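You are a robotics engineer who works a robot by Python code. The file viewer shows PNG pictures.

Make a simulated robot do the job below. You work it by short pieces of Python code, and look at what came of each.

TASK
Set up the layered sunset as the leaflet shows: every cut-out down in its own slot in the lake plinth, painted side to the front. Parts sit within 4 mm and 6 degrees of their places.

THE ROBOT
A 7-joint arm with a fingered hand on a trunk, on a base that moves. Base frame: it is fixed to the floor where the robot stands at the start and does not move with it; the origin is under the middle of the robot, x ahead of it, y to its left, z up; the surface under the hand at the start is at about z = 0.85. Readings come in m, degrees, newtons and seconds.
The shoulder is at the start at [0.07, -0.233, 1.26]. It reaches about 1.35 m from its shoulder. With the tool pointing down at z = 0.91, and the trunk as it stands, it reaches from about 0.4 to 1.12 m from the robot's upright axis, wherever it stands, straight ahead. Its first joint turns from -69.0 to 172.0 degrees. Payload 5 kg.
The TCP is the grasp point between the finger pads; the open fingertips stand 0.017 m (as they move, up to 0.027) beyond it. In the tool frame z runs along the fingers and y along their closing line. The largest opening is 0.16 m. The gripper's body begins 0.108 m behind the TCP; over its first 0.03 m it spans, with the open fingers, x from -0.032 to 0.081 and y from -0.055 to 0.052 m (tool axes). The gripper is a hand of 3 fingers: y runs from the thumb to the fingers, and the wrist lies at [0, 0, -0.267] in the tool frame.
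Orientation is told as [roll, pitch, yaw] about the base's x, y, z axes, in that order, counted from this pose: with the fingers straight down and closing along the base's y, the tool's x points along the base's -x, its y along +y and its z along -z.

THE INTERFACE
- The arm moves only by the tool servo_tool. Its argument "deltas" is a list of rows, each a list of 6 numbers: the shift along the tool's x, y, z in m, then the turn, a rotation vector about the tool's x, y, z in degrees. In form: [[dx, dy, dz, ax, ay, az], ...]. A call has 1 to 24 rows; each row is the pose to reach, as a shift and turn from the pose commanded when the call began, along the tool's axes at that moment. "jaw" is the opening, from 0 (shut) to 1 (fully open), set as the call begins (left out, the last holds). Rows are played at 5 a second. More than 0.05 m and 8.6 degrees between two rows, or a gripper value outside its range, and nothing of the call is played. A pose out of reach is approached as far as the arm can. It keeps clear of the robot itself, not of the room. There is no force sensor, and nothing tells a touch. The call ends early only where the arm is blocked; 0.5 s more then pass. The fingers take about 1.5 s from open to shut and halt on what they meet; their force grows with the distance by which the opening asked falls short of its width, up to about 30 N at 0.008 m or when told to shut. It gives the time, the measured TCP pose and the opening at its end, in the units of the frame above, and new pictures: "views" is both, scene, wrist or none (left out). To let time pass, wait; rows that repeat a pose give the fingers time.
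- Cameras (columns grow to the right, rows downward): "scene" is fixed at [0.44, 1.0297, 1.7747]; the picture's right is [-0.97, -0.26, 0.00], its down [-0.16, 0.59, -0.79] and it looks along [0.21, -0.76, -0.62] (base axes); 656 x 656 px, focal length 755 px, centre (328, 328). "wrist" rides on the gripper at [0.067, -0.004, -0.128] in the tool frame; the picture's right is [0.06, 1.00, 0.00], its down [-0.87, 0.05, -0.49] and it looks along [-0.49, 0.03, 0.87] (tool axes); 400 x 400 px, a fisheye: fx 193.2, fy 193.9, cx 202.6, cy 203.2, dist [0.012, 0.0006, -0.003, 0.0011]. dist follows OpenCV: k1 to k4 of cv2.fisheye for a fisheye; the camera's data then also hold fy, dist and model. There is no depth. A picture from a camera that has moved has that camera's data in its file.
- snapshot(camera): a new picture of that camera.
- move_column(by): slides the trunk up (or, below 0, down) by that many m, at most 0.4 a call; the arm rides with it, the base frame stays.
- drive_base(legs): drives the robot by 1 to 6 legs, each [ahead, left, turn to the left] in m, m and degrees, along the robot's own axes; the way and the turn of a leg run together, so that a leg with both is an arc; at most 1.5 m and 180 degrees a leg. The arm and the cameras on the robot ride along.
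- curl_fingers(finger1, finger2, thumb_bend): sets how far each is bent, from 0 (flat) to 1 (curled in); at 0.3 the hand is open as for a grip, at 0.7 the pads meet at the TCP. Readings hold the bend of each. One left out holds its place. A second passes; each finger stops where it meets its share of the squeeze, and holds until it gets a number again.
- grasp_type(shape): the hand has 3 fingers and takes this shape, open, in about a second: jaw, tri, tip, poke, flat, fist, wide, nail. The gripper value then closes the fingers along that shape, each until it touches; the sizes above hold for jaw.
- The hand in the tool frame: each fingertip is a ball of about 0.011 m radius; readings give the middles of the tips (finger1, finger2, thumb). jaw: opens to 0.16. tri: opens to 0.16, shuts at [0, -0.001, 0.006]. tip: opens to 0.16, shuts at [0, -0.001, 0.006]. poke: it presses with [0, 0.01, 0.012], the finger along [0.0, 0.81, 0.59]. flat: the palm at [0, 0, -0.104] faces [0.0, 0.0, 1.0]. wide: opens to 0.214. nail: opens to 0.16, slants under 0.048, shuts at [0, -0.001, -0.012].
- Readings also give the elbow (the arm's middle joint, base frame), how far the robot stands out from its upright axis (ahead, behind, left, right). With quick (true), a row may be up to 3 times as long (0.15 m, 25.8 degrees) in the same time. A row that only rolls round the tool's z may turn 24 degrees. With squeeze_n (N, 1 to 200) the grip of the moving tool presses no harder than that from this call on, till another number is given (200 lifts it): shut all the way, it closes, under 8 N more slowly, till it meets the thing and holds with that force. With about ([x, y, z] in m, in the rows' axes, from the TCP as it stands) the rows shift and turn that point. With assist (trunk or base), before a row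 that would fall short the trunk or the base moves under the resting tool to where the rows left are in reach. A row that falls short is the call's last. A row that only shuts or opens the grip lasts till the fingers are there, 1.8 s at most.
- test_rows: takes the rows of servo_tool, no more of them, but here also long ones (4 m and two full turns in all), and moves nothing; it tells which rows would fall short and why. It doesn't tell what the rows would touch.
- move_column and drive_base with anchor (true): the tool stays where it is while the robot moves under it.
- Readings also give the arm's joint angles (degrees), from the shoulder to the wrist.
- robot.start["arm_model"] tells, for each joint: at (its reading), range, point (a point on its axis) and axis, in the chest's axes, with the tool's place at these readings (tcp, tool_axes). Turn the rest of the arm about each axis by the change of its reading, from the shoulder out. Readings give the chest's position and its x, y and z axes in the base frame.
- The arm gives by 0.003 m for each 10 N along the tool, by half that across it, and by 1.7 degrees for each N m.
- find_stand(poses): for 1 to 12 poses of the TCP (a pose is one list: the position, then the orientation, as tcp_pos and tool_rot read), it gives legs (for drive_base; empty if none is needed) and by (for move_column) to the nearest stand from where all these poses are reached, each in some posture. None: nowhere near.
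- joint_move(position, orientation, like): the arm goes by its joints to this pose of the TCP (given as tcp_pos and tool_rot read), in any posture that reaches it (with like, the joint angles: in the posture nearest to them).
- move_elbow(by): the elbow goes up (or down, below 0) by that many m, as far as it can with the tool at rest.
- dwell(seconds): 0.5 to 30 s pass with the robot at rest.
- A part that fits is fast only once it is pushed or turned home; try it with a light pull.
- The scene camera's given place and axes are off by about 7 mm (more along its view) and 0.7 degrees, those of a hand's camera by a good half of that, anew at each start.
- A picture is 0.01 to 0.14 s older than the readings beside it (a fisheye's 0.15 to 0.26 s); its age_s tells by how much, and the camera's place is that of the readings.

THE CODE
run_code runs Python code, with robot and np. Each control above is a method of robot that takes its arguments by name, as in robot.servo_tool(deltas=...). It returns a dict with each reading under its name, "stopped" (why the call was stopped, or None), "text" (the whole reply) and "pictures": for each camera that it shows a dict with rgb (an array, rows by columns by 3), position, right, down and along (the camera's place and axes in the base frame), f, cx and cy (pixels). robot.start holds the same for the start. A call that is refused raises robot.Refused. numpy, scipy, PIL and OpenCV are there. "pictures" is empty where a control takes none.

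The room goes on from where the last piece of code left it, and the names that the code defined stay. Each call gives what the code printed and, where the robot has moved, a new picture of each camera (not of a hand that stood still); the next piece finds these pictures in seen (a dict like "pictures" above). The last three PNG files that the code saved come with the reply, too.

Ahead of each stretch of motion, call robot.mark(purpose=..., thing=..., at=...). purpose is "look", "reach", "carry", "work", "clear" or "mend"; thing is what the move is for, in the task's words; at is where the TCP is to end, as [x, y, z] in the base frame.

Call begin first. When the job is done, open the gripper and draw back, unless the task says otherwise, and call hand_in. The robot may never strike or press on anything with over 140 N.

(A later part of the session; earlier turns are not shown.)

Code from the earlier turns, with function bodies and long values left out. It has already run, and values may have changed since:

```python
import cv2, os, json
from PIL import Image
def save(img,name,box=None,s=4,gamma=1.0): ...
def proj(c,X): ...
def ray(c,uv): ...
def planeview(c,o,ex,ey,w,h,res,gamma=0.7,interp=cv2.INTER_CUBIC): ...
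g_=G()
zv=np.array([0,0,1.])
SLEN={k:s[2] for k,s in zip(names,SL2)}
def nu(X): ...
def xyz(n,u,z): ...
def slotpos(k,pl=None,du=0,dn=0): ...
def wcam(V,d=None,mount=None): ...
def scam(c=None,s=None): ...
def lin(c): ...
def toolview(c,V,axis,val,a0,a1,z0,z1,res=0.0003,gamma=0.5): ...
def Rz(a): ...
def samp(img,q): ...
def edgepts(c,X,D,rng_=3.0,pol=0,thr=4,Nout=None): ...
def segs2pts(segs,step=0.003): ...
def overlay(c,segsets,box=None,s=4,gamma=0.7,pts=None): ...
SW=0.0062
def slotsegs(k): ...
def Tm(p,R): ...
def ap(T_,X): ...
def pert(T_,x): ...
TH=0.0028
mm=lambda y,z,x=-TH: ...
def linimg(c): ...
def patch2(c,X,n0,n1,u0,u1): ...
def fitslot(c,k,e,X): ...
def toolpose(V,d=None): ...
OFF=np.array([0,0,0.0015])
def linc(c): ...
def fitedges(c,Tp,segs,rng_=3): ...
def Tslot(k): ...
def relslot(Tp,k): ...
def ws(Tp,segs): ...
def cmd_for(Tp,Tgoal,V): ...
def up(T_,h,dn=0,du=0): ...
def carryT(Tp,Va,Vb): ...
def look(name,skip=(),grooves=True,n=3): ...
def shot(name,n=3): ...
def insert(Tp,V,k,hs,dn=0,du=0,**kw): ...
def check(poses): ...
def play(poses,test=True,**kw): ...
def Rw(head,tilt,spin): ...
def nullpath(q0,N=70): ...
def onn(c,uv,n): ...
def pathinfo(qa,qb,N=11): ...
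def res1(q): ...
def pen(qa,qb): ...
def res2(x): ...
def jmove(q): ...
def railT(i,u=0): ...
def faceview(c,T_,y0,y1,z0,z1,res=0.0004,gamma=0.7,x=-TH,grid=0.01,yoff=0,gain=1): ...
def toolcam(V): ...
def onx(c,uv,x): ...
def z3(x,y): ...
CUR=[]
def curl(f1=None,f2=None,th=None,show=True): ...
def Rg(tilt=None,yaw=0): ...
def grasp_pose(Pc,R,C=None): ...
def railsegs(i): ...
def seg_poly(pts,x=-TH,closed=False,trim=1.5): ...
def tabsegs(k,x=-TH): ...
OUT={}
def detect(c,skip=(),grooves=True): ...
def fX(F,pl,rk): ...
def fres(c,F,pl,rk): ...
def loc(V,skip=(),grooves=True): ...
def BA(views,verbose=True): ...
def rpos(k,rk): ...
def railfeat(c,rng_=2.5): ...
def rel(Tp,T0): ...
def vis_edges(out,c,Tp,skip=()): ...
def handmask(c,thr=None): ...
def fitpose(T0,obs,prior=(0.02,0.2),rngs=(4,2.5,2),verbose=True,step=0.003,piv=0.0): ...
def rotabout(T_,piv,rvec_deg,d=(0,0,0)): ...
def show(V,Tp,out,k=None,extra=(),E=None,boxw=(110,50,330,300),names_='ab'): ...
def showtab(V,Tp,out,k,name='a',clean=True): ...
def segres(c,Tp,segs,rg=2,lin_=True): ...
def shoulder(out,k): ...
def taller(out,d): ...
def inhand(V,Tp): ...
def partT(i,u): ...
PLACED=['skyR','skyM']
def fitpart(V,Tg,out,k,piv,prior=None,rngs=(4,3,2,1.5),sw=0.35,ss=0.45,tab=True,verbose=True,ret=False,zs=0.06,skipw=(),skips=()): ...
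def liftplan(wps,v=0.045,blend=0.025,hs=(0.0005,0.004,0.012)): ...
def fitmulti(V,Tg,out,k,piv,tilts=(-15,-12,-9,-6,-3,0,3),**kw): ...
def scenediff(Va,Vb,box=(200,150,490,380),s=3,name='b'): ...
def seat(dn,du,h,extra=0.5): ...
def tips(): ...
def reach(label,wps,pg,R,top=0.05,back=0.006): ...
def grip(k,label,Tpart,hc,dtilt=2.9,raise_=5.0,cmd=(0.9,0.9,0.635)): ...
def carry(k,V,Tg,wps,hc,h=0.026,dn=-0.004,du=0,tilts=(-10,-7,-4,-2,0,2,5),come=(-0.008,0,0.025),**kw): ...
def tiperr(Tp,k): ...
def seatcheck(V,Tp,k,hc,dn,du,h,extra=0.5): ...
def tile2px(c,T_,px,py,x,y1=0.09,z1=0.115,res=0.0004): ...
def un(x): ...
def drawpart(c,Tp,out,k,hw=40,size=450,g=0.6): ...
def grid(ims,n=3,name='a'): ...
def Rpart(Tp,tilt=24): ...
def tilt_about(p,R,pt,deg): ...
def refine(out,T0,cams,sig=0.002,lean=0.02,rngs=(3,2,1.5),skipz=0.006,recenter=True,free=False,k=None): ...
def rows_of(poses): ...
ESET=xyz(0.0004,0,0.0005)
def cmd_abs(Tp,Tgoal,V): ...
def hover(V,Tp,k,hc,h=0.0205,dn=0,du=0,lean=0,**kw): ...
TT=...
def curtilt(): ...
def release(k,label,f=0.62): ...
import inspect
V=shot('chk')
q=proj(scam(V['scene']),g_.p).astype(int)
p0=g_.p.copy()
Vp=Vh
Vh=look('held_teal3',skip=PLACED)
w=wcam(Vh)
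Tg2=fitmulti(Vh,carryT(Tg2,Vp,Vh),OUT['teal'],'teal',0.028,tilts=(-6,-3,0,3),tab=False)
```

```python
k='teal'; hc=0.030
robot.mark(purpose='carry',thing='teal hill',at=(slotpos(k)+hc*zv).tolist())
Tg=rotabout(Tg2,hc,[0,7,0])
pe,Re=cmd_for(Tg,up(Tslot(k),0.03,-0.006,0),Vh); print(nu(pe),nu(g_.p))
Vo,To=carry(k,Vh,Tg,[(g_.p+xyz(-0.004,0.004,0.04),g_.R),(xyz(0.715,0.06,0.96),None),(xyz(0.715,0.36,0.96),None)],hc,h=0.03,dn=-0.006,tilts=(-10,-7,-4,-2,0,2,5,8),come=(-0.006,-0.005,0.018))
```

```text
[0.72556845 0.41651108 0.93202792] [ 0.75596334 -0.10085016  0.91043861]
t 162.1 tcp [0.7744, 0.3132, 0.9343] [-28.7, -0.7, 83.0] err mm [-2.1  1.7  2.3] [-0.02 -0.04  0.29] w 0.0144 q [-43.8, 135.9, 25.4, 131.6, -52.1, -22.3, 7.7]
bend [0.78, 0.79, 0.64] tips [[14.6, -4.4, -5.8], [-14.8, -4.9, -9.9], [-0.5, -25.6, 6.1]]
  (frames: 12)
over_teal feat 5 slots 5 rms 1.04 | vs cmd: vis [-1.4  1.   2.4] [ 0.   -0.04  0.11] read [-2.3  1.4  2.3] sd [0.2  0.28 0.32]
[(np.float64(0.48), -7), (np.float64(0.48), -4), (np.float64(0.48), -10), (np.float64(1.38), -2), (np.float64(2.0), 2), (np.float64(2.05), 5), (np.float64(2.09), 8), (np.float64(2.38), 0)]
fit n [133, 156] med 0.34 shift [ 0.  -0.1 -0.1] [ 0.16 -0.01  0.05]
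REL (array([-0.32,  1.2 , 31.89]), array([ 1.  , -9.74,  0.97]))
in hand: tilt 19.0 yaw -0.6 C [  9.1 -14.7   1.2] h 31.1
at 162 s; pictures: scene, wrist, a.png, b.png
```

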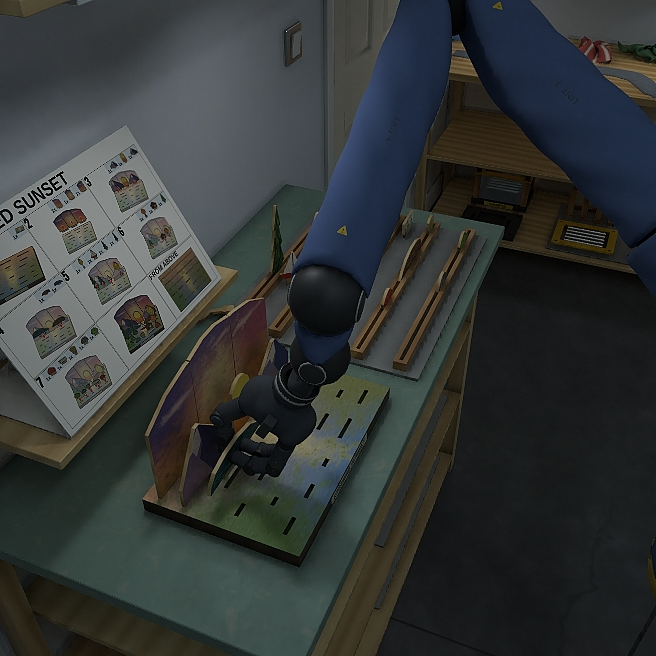

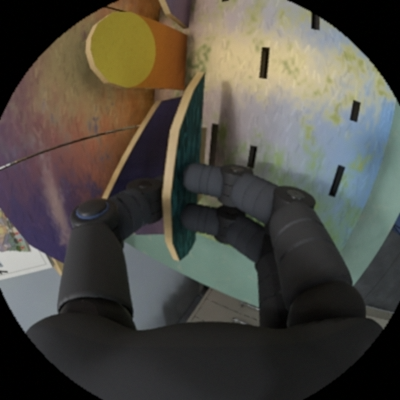

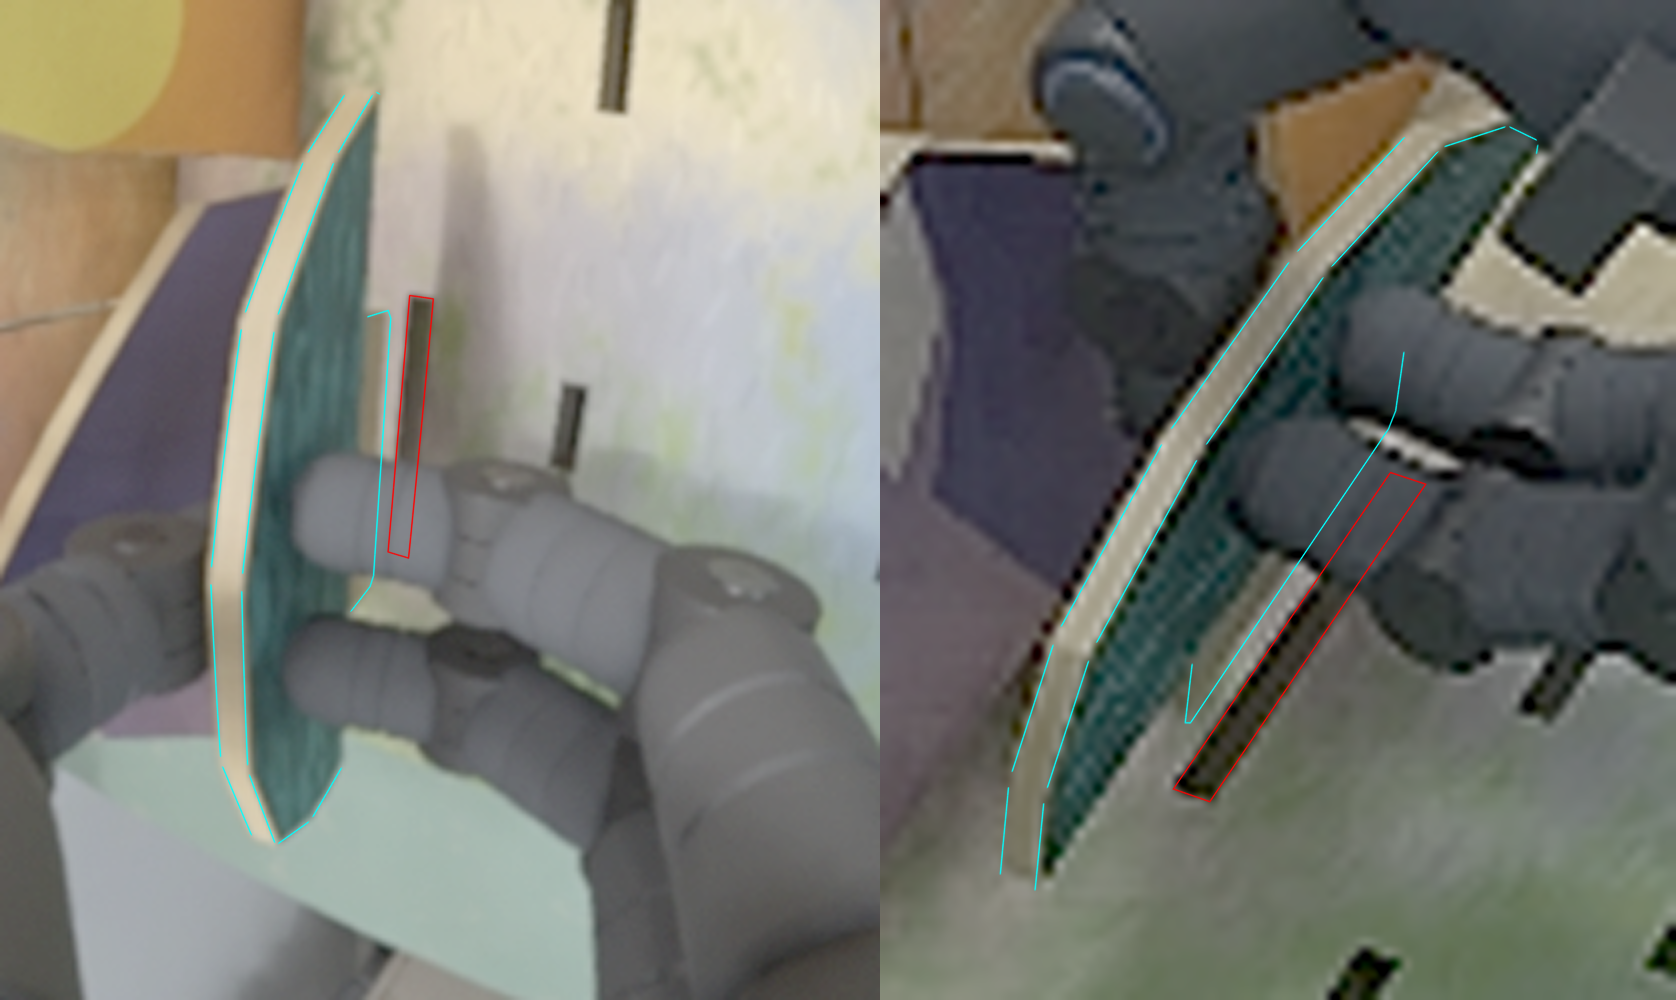

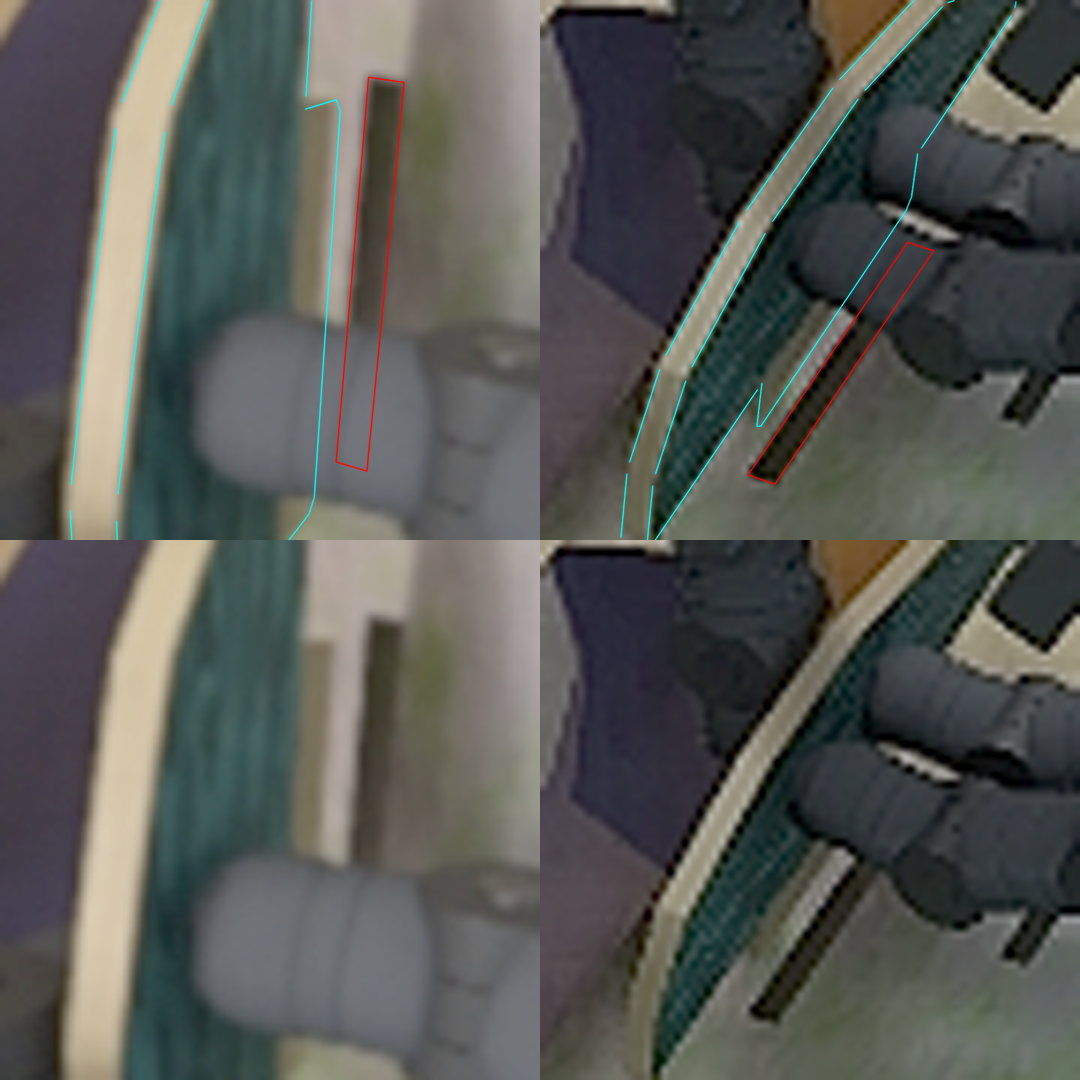

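```python
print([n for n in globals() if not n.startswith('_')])
w=wcam(Vo); s=scam(Vo['scene'])
q=proj(s,g_.p).astype(int); bx=(q[0]-60,q[1]-70,q[0]+50,q[1]+40); print(bx); save(s['rgb'],'a.png',bx,9,0.6)
save(w['rgb'],'b.png',(40,120,360,340),4,0.6)
```

```text
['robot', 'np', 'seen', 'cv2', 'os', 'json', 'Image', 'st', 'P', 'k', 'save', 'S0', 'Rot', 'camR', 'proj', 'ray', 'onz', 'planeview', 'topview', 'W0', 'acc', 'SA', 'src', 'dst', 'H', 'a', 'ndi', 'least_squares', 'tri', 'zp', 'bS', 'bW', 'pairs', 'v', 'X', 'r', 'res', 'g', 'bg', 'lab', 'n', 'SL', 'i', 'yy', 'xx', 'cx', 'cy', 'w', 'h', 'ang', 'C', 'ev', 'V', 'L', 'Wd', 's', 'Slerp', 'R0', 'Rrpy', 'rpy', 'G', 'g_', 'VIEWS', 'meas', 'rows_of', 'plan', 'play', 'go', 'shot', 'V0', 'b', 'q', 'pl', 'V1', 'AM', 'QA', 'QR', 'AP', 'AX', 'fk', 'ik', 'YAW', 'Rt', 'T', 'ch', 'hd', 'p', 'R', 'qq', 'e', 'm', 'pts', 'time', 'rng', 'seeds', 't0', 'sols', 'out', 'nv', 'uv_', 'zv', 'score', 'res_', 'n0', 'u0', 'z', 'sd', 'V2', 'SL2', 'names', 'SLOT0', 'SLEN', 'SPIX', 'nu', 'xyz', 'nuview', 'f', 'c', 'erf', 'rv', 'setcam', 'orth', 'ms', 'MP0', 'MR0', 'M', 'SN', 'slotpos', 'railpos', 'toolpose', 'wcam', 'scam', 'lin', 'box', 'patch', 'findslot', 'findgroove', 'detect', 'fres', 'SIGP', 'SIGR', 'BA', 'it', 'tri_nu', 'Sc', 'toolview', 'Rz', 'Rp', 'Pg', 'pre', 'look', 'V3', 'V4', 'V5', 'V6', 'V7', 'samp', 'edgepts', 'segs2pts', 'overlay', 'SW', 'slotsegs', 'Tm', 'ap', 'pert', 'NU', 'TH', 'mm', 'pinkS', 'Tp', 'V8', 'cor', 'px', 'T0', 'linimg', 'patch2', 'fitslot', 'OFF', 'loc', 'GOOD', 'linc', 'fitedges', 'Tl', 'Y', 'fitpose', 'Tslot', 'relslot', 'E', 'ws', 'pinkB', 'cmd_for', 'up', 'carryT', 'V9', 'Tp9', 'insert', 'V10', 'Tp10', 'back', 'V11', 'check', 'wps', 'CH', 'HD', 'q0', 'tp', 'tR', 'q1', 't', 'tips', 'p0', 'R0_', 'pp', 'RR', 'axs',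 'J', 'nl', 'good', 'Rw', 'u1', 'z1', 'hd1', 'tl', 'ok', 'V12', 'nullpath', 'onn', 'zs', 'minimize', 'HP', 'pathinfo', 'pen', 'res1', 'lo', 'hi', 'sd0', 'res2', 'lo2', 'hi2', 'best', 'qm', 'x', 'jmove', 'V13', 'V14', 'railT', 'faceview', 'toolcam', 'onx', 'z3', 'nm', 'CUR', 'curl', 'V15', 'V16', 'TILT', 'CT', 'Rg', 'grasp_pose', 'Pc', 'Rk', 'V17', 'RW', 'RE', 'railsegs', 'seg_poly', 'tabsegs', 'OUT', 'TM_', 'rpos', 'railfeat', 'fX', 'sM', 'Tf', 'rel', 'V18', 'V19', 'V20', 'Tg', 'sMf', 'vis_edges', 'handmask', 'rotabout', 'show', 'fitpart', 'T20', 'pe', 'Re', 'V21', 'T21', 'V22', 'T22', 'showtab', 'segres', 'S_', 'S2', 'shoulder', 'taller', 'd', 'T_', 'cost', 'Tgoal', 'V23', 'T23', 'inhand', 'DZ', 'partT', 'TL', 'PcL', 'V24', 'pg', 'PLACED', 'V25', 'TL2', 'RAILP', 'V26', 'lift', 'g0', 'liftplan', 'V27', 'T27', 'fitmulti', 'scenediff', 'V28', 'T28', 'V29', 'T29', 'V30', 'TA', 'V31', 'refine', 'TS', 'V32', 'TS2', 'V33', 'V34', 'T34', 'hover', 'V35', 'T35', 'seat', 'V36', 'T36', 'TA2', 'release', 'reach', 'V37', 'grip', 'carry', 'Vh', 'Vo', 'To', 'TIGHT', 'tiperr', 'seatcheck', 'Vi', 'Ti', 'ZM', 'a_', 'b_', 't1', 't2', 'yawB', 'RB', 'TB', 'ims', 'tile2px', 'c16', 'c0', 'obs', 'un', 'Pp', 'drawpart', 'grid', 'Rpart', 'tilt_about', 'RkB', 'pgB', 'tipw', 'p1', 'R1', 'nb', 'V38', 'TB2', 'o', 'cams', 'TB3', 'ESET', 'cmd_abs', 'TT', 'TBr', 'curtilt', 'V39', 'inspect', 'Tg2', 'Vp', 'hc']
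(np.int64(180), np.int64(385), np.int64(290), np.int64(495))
at 162 s; pictures: a.png, b.png
```

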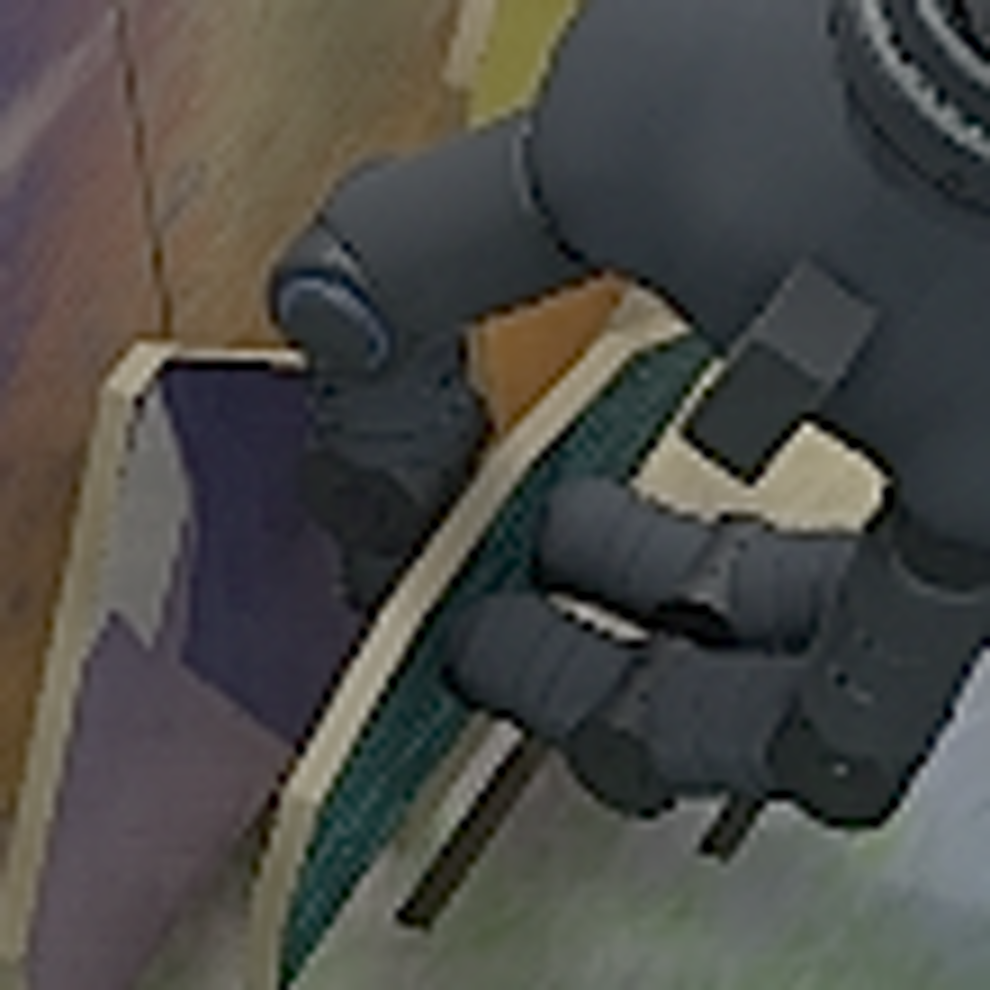

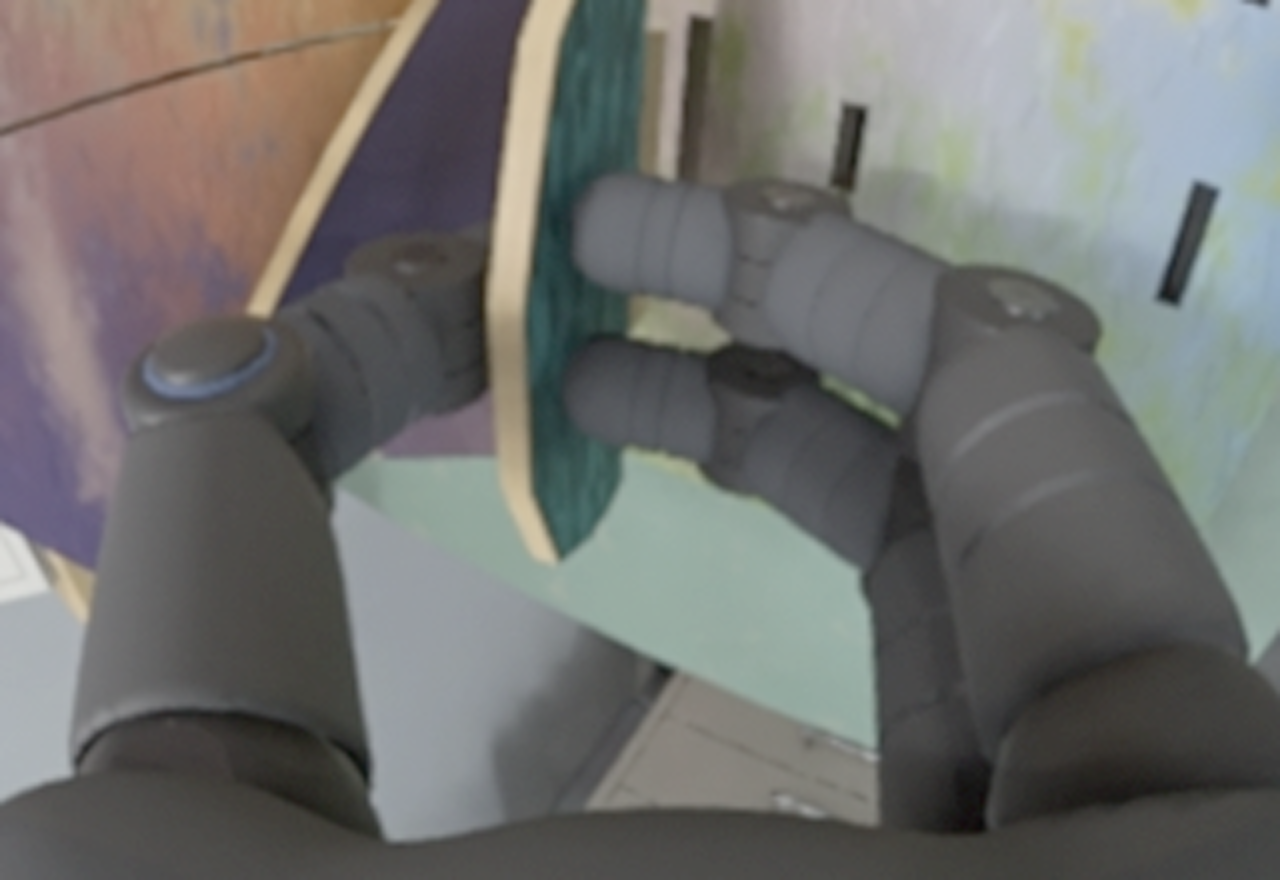

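```python
Th=Tm(*toolpose(Vo)); Thi=np.linalg.inv(Th)
def ontool(c,uv,x):
    o=ap(Thi,c['position']); d=Thi[:3,:3]@ray(c,np.array(uv,float)-0.4); t=(x-o[0])/d[0]; return ((o+t*d)*1e3).round(1)
for nm,a,b,xs in(('thPIP',(92.5,209.5),(217,420.6),(0.012,0.014,0.016)),('thDIP',(143,185.5),(219.4,440.6),(0.010,0.012,0.014)),('fPIP',(295,194.5),(272.8,470.3),(0.025,0.027,0.029)),('fDIP',(237.5,170.5),(248.3,470.6),(0.024,0.026,0.028))):
    print(nm,[(ontool(w,a,x)[1:].tolist(),ontool(s,b,-x)[1:].tolist()) for x in xs])
print(OUT['mtnA'],nu(slotpos('mtnA')),nu(slotpos('mtnB')),OUT['mtnB'],OUT['sun'],nu(slotpos('sun')))
```

```text
thPIP [([-59.2, -49.7], [-58.8, -49.5]), ([-57.1, -52.7], [-58.8, -52.1]), ([-55.0, -55.7], [-58.7, -54.8])]
thDIP [([-40.0, -13.0], [-39.3, -10.9]), ([-38.6, -17.3], [-39.3, -13.7]), ([-37.3, -21.5], [-39.2, -16.5])]
fPIP [([48.7, -44.2], [47.4, -49.1]), ([46.1, -48.5], [47.2, -51.8]), ([43.5, -52.8], [46.9, -54.5])]
fDIP [([22.2, -12.1], [20.7, -12.2]), ([20.9, -17.9], [20.5, -15.1]), ([19.7, -23.6], [20.3, -17.9])]
[(np.float64(74.4260039283196), np.float64(0.0)), (np.float64(75.76533499805927), np.float64(37.17655800359572)), (np.float64(22.232432483310703), np.float64(118.43729633864989)), (np.float64(12.476058777226523), np.float64(118.3770114008218)), (np.float64(-70.11725874182909), np.float64(37.769155969067214)), (np.float64(-74.4260039283196), np.float64(0.0))] [0.78327979 0.4234523  0.87784012] [0.78469071 0.20863963 0.87784012] [(np.float64(66.39321304368586), np.float64(0.0)), (np.float64(57.999374415535875), np.float64(33.564108451324024)), (np.float64(-9.557185799683944), np.float64(94.94355592591175)), (np.float64(-20.05268501445365), np.float64(94.47324239108472)), (np.float64(-66.12421428553121), np.float64(33.450709801024836)),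 (np.float64(-66.7510148878586), np.float64(0.0))] [(np.float64(30.497652862370998), np.float64(0.0)), (np.float64(30.8572458224131), np.float64(78.43868461449341)), (np.float64(26.000744589232582), np.float64(91.93150233597142)), (np.float64(13.471527113153403), np.float64(104.1319562092372)), (np.float64(-0.6337745018218087), np.float64(108.33082732251512)), (np.float64(-14.608287106515304), np.float64(104.3067128844134)), (np.float64(-25.690949167917914), np.float64(92.9598900591615)), (np.float64(-29.678418250362256), np.float64(78.69215887606619)), (np.float64(-30.497652862370998), np.float64(0.0))] [0.78400753 0.31265346 0.87784012]
at 162 s; pictures: none, as the robot has not moved
```

```python
Vo,To=hover(Vo,To,k,hc,lean=-3)
```

```text
t 163.3 tcp [0.7775, 0.3134, 0.9238] [-21.8, 0.5, 81.7] err mm [ 0.1  1.5 -0.6] [-0.2   0.15  0.02] w 0.0144 q [-44.4, 136.4, 26.1, 127.6, -52.2, -12.8, 5.9]
  (frames: 12)
hover_teal feat 6 slots 6 rms 1.15 | vs cmd: vis [2.4 0.2 0.3] [-0.21  0.02 -0.13] read [-0.2  1.5 -0.6] sd [0.2  0.27 0.37]
fit n [136, 134] med 0.56 shift [-0.2 -0.3 -0.1] [0.31 0.11 0.33]
REL (array([ 0.81, -0.06, 20.18]), array([ 0.07, -2.84,  0.11])) TIP [ 1.62 -0.04  3.9 ] prev-fit TIP [ 1.89 -0.    4.05]
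at 163 s; pictures: scene, wrist, a.png
```

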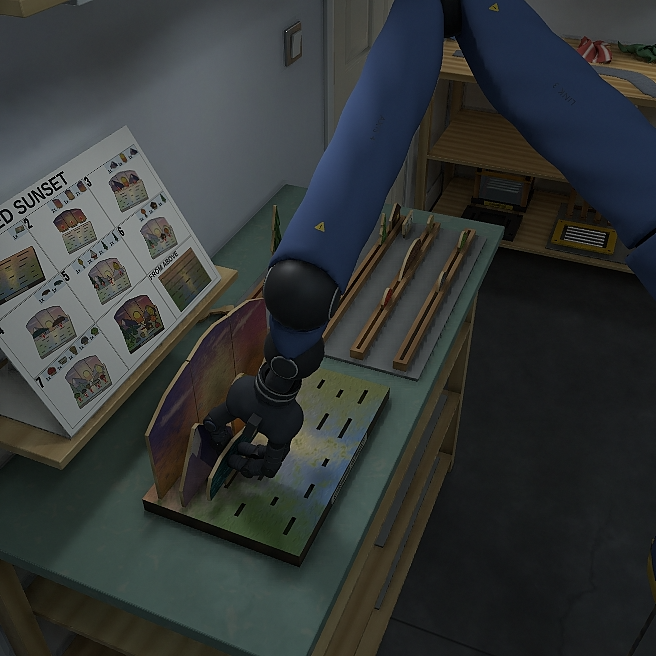

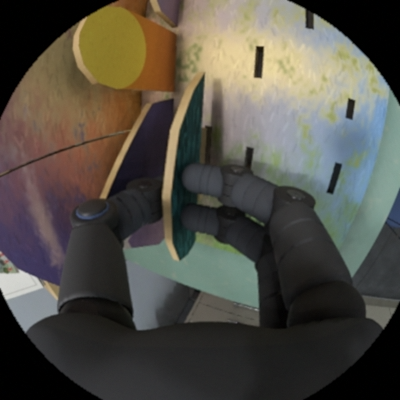

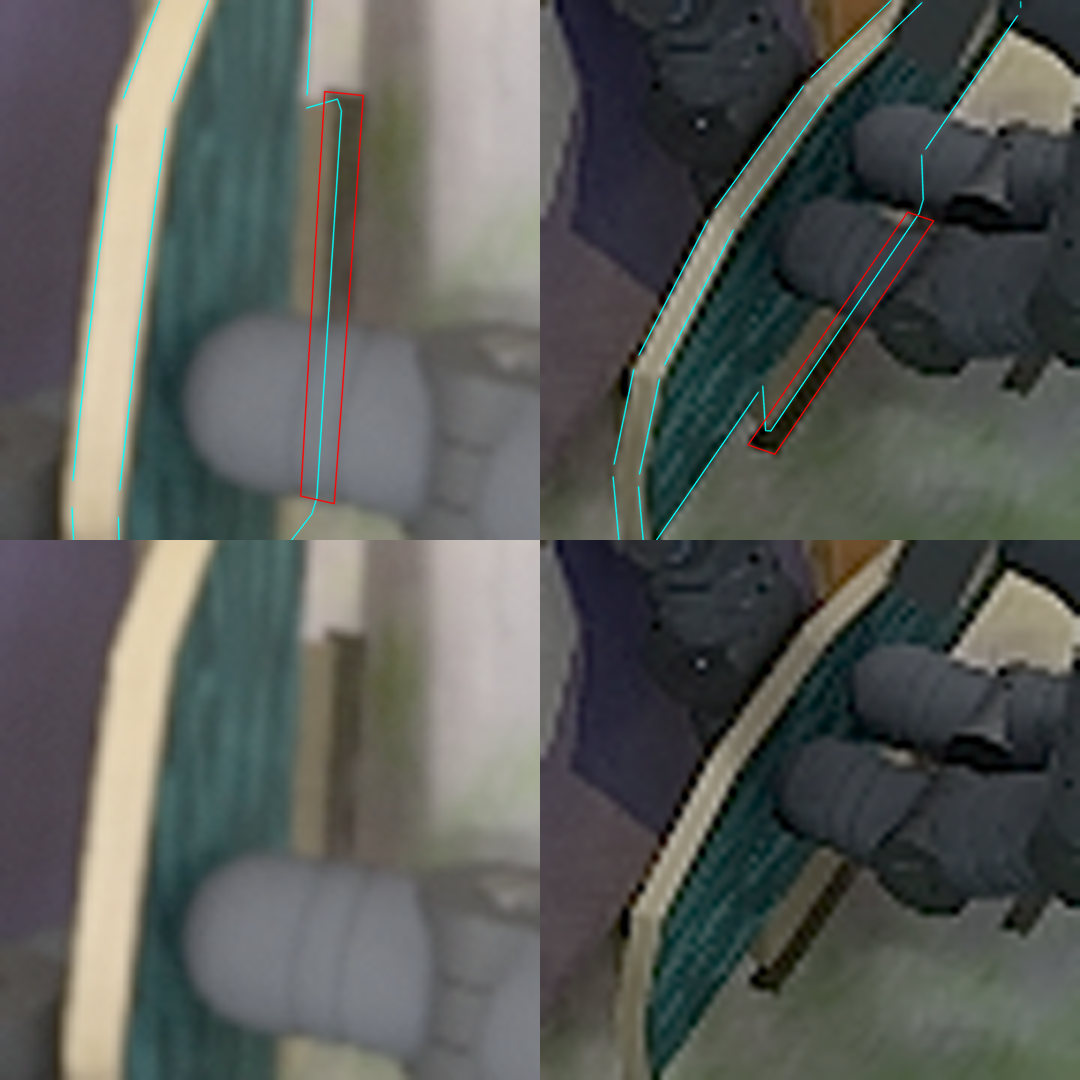

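```python
Vi,Ti=seatcheck(Vo,To,k,hc,-1.7,0,20.2)
```

```text
t 165.2 tcp [0.7769, 0.3134, 0.9046] [-22.0, 0.4, 81.8] err mm [1.1 1.3 0.9] [-0.13 -0.07  0.12] w 0.0147 q [-46.5, 136.7, 25.8, 127.4, -51.1, -14.8, 6.0]
  (frames: 12)
in_teal feat 3 slots 3 rms 1.01 | vs cmd: vis [1.4 0.8 2.4] [-0.16 -0.08 -0.04] read [0.9 1.5 0.9] sd [0.19 0.27 0.37]
fit n [76, 62] med 0.85 shift [1.  1.5 0.2] [-0.97  4.63  0.46]
REL (array([-3.23,  1.55,  1.84]), array([-0.87,  1.7 ,  0.64]))
bend [0.78, 0.79, 0.41] tips [[14.7, -5.3, -6.8], [-15.1, -6.0, -10.7], [0.5, -27.9, 6.5]]
at 165 s; pictures: scene, wrist, a.png
```

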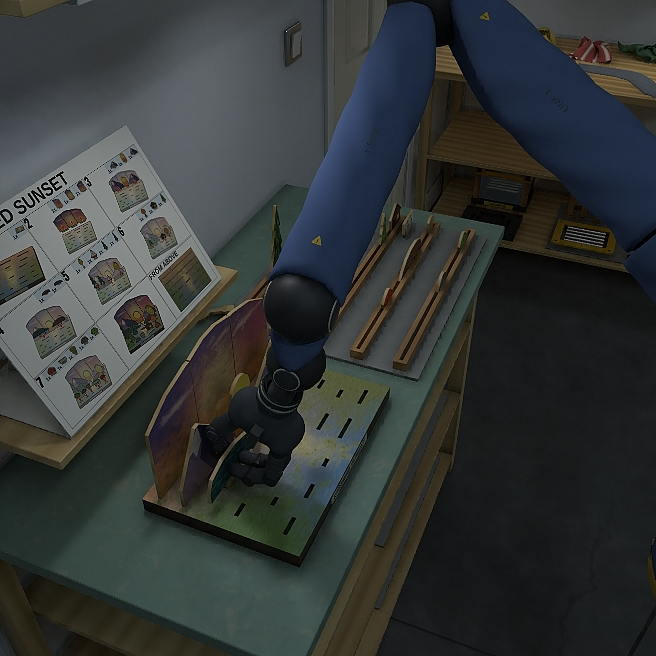

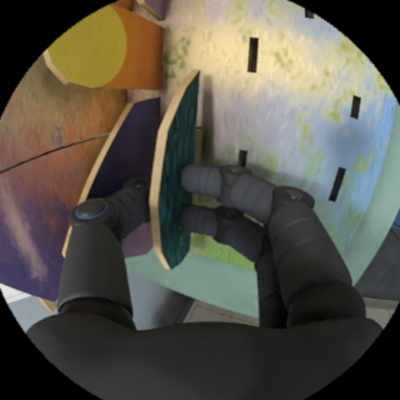

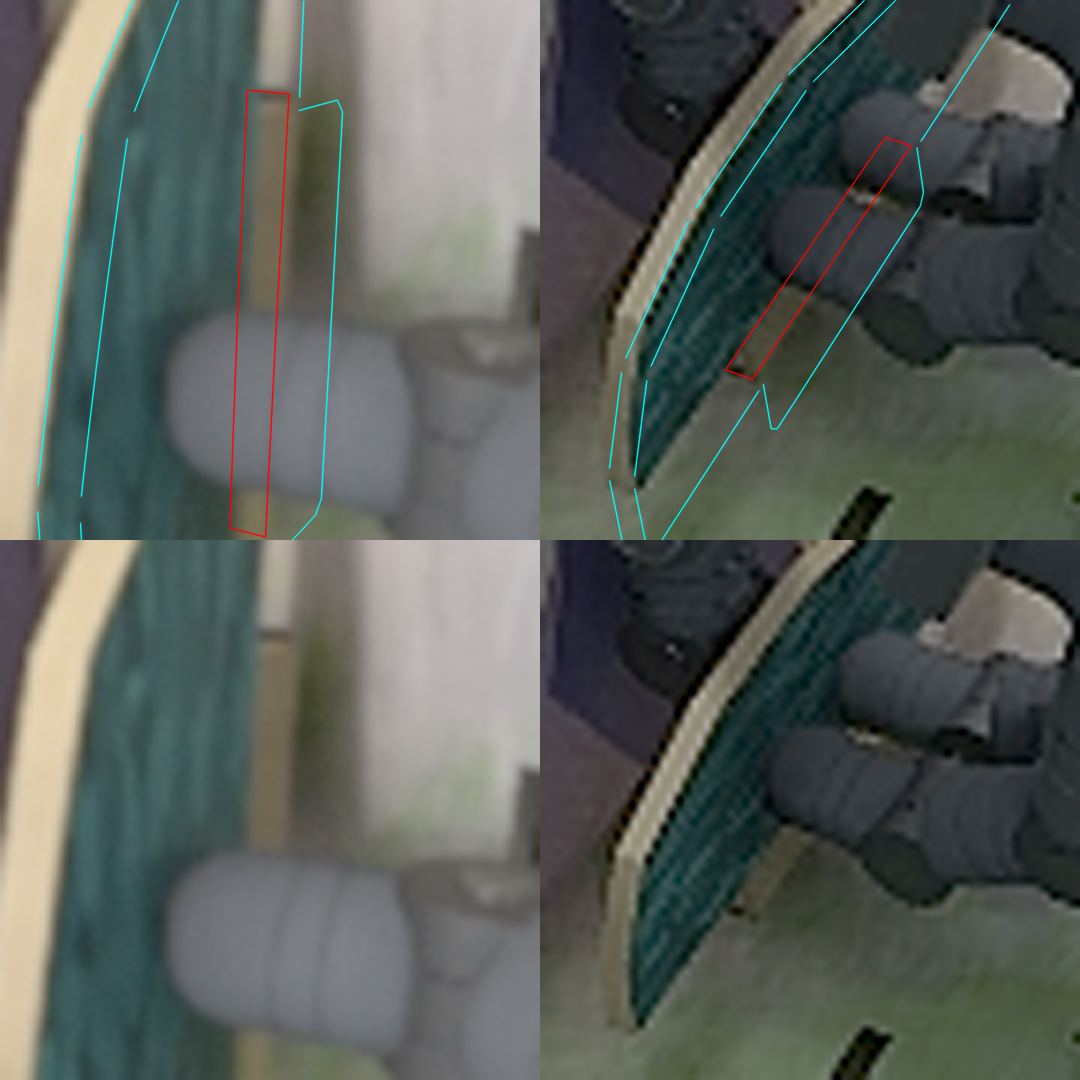

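```python
res=[]
for h in (4,7,10,13,16):
  for dn in (-2,0,2):
    for ln in (-3,0,3):
        T0_=rotabout(up(Tslot(k),h*1e-3,dn*1e-3),-0.016,[0,ln,0])
        Tp,c=fitpart(Vi,T0_,OUT[k],k,hc,verbose=False,ret=True,rngs=(3,2,1.5)); res.append((sum(c),h,dn,ln,Tp))
res.sort(key=lambda r:r[0]); 
for r in res[:6]: print(round(r[0],2),r[1:4],relslot(r[4],k),tiperr(r[4],k))
Ti=res[0][4]; inhand(Vi,Ti); show(Vi,Ti,OUT[k],k,slotsegs(k)); showtab(Vi,Ti,OUT[k],k,'b'); print(g_.last['text'])
```

```text
0.57 (7, 2, 0) (array([-1.31,  0.77, 13.33]), array([ 1.59, -1.56,  0.01])) [-0.87  1.23 -2.96]
0.57 (10, -2, 0) (array([-1.35,  0.75, 13.41]), array([ 1.5 , -1.58, -0.03])) [-0.9   1.18 -2.88]
0.57 (13, 2, -3) (array([-1.36,  0.74, 13.44]), array([ 1.48, -1.58, -0.04])) [-0.91  1.16 -2.85]
0.57 (7, 0, 0) (array([-1.32,  0.76, 13.36]), array([ 1.57, -1.57, -0.  ])) [-0.88  1.21 -2.93]
0.57 (10, -2, 3) (array([-1.34,  0.76, 13.38]), array([ 1.54, -1.57, -0.01])) [-0.89  1.2  -2.91]
0.57 (10, 0, 0) (array([-1.34,  0.75, 13.4 ]), array([ 1.53, -1.57, -0.02])) [-0.9   1.18 -2.89]
in hand: tilt 20.4 yaw -0.7 C [  9.7 -16.2   1.2] h 20.0
clock: 165.2
tcp_pos: [0.7769, 0.3134, 0.9046]
tool_rot: [-22.0, 0.4, 81.8]
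gripper_width: 0.0147
shape: fingers
bend: [0.78, 0.79, 0.41]
fingertips: [[0.0147, -0.0053, -0.0068], [-0.0151, -0.006, -0.0107], [0.0005, -0.0279, 0.0065]]
joint angles: [-46.5, 136.7, 25.8, 127.4, -51.1, -14.8, 6.0]
elbow: [0.5756, 0.0259, 1.5264]
joints allow a turn about the tool's z of: [170.0, -180.0]
trunk travel left (down, up): [-0.651, 0.289]
robot x, y, heading: [0.0042, 0.474, 18.3]
stands out: [0.738, 0.28, 0.28, 0.712]
chest position: [0.0111, 0.4692, 1.2609]
chest axes: [[0.9482, 0.3176, -0.0035], [-0.3176, 0.9482, 0.0045], [0.0047, -0.0031, 1.0]]
at 165 s; pictures: a.png, b.png
```

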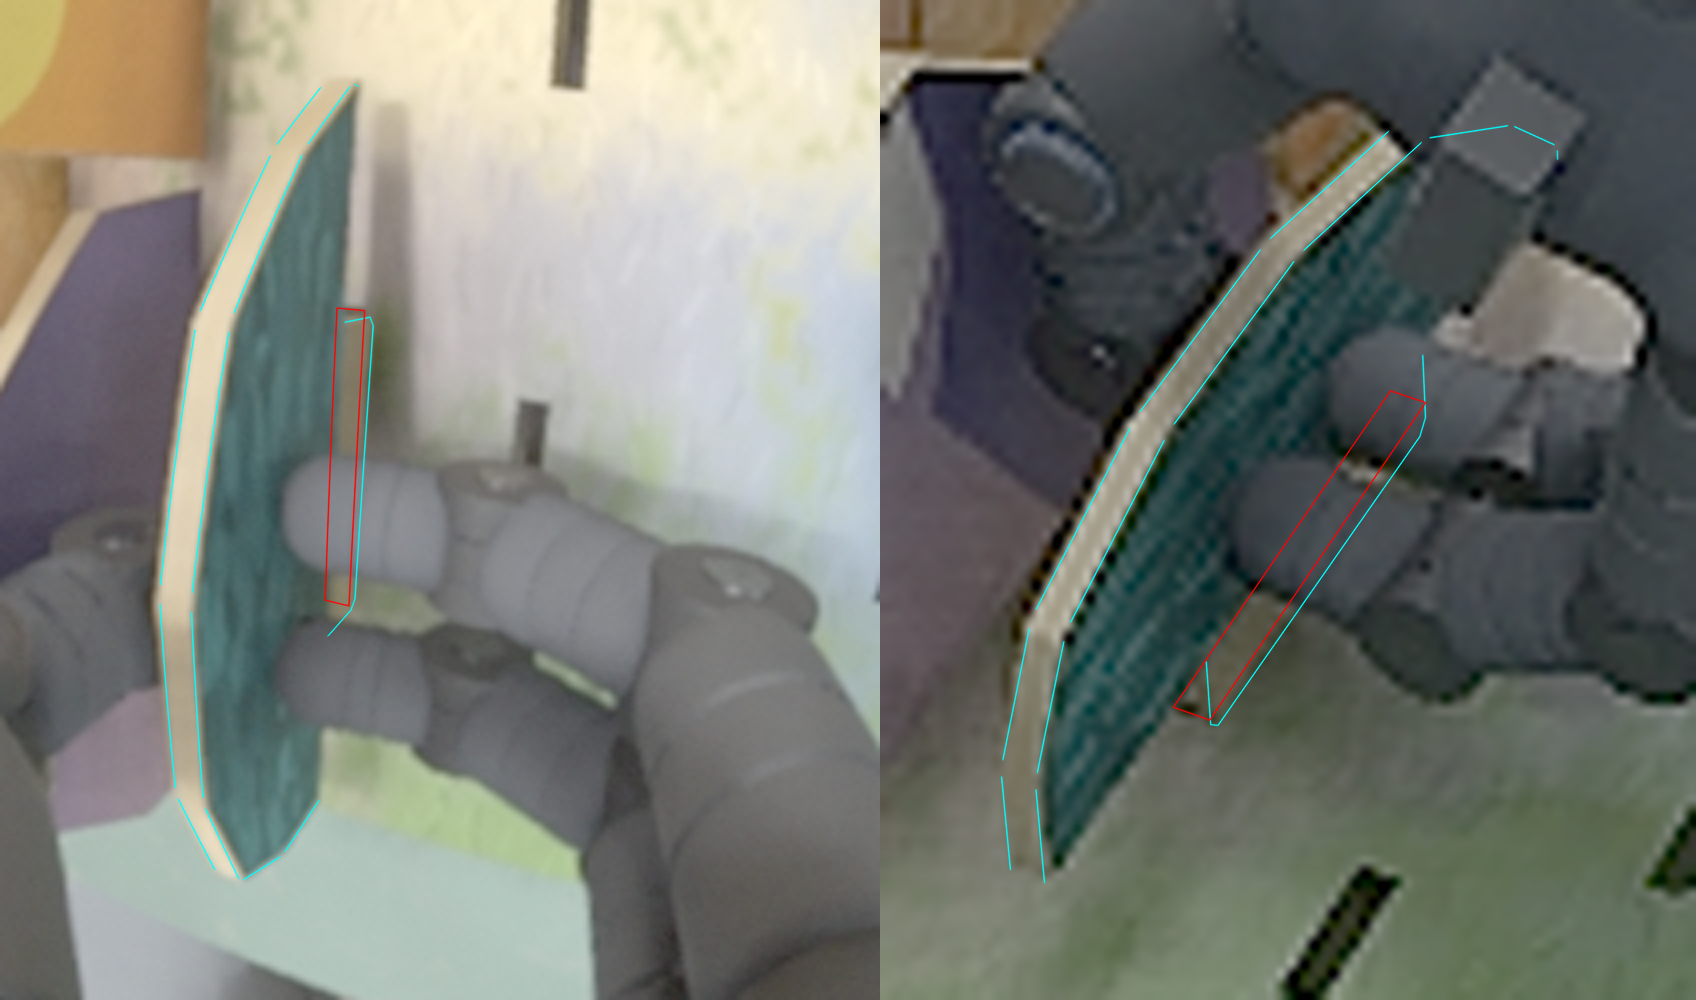

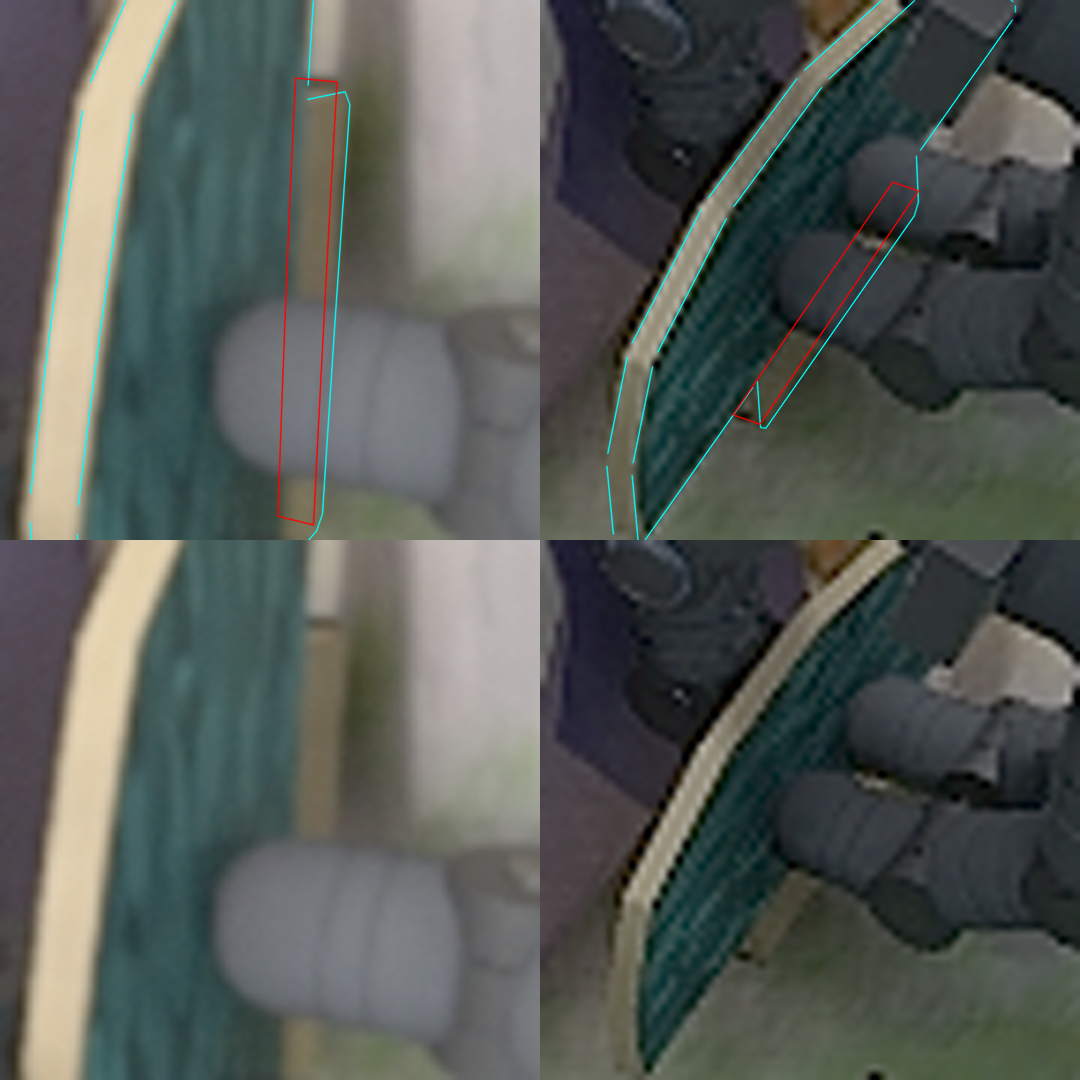

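```python
print(SLEN[k],SW,TH,ESET,OFF); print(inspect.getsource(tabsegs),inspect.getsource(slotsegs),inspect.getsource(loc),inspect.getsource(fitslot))
ims=[]
for V in (Vo,Vi):
    w=wcam(V); s=scam(V['scene'])
    Ts=Tslot(k)
    ims.append(planeview(w,ap(Ts,[0.015,0.045,0]),-Ts[:3,1],-Ts[:3,0],0.09,0.03,0.00006,0.6))
    ims.append(planeview(s,ap(Ts,[0.015,0.045,0]),-Ts[:3,1],-Ts[:3,0],0.09,0.03,0.00006,0.5))
for a in ims:
    for y in (-1,1):
        for x in (-1,1):
            cv2.drawMarker(a,(int((0.045-y*SLEN[k]/2)/0.00006),int((0.015-x*SW/2)/0.00006)),(255,0,0),cv2.MARKER_CROSS,14,1)
Image.fromarray(np.vstack(ims)).save('a.png')
```

```text
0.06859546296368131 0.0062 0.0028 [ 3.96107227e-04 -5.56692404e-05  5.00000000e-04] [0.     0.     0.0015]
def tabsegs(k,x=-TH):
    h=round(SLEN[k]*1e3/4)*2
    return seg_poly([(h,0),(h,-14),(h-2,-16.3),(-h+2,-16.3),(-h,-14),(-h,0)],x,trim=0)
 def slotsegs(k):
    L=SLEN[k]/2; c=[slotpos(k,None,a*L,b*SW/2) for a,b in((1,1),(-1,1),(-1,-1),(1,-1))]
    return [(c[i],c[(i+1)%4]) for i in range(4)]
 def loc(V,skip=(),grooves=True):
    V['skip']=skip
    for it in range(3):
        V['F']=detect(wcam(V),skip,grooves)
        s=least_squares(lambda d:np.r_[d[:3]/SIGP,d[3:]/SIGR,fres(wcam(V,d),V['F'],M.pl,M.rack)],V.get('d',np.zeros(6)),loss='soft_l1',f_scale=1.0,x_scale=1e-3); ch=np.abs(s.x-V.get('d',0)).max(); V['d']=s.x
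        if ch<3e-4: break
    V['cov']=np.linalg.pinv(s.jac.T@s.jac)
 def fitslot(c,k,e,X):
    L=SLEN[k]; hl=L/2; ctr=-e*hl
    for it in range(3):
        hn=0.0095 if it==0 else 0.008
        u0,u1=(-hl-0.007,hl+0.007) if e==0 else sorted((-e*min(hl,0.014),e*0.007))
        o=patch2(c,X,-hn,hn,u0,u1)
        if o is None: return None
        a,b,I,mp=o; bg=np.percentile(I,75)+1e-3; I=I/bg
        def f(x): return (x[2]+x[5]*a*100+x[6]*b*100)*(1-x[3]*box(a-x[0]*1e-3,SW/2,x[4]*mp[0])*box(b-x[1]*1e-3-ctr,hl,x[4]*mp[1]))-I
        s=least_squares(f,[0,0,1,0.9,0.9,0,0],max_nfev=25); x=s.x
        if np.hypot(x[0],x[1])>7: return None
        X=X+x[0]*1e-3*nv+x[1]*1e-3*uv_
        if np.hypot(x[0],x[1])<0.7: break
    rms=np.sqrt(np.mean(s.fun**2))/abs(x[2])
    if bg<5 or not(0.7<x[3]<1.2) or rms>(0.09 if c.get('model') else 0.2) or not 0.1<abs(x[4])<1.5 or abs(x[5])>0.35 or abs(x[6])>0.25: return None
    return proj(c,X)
at 165 s; pictures: a.png
```

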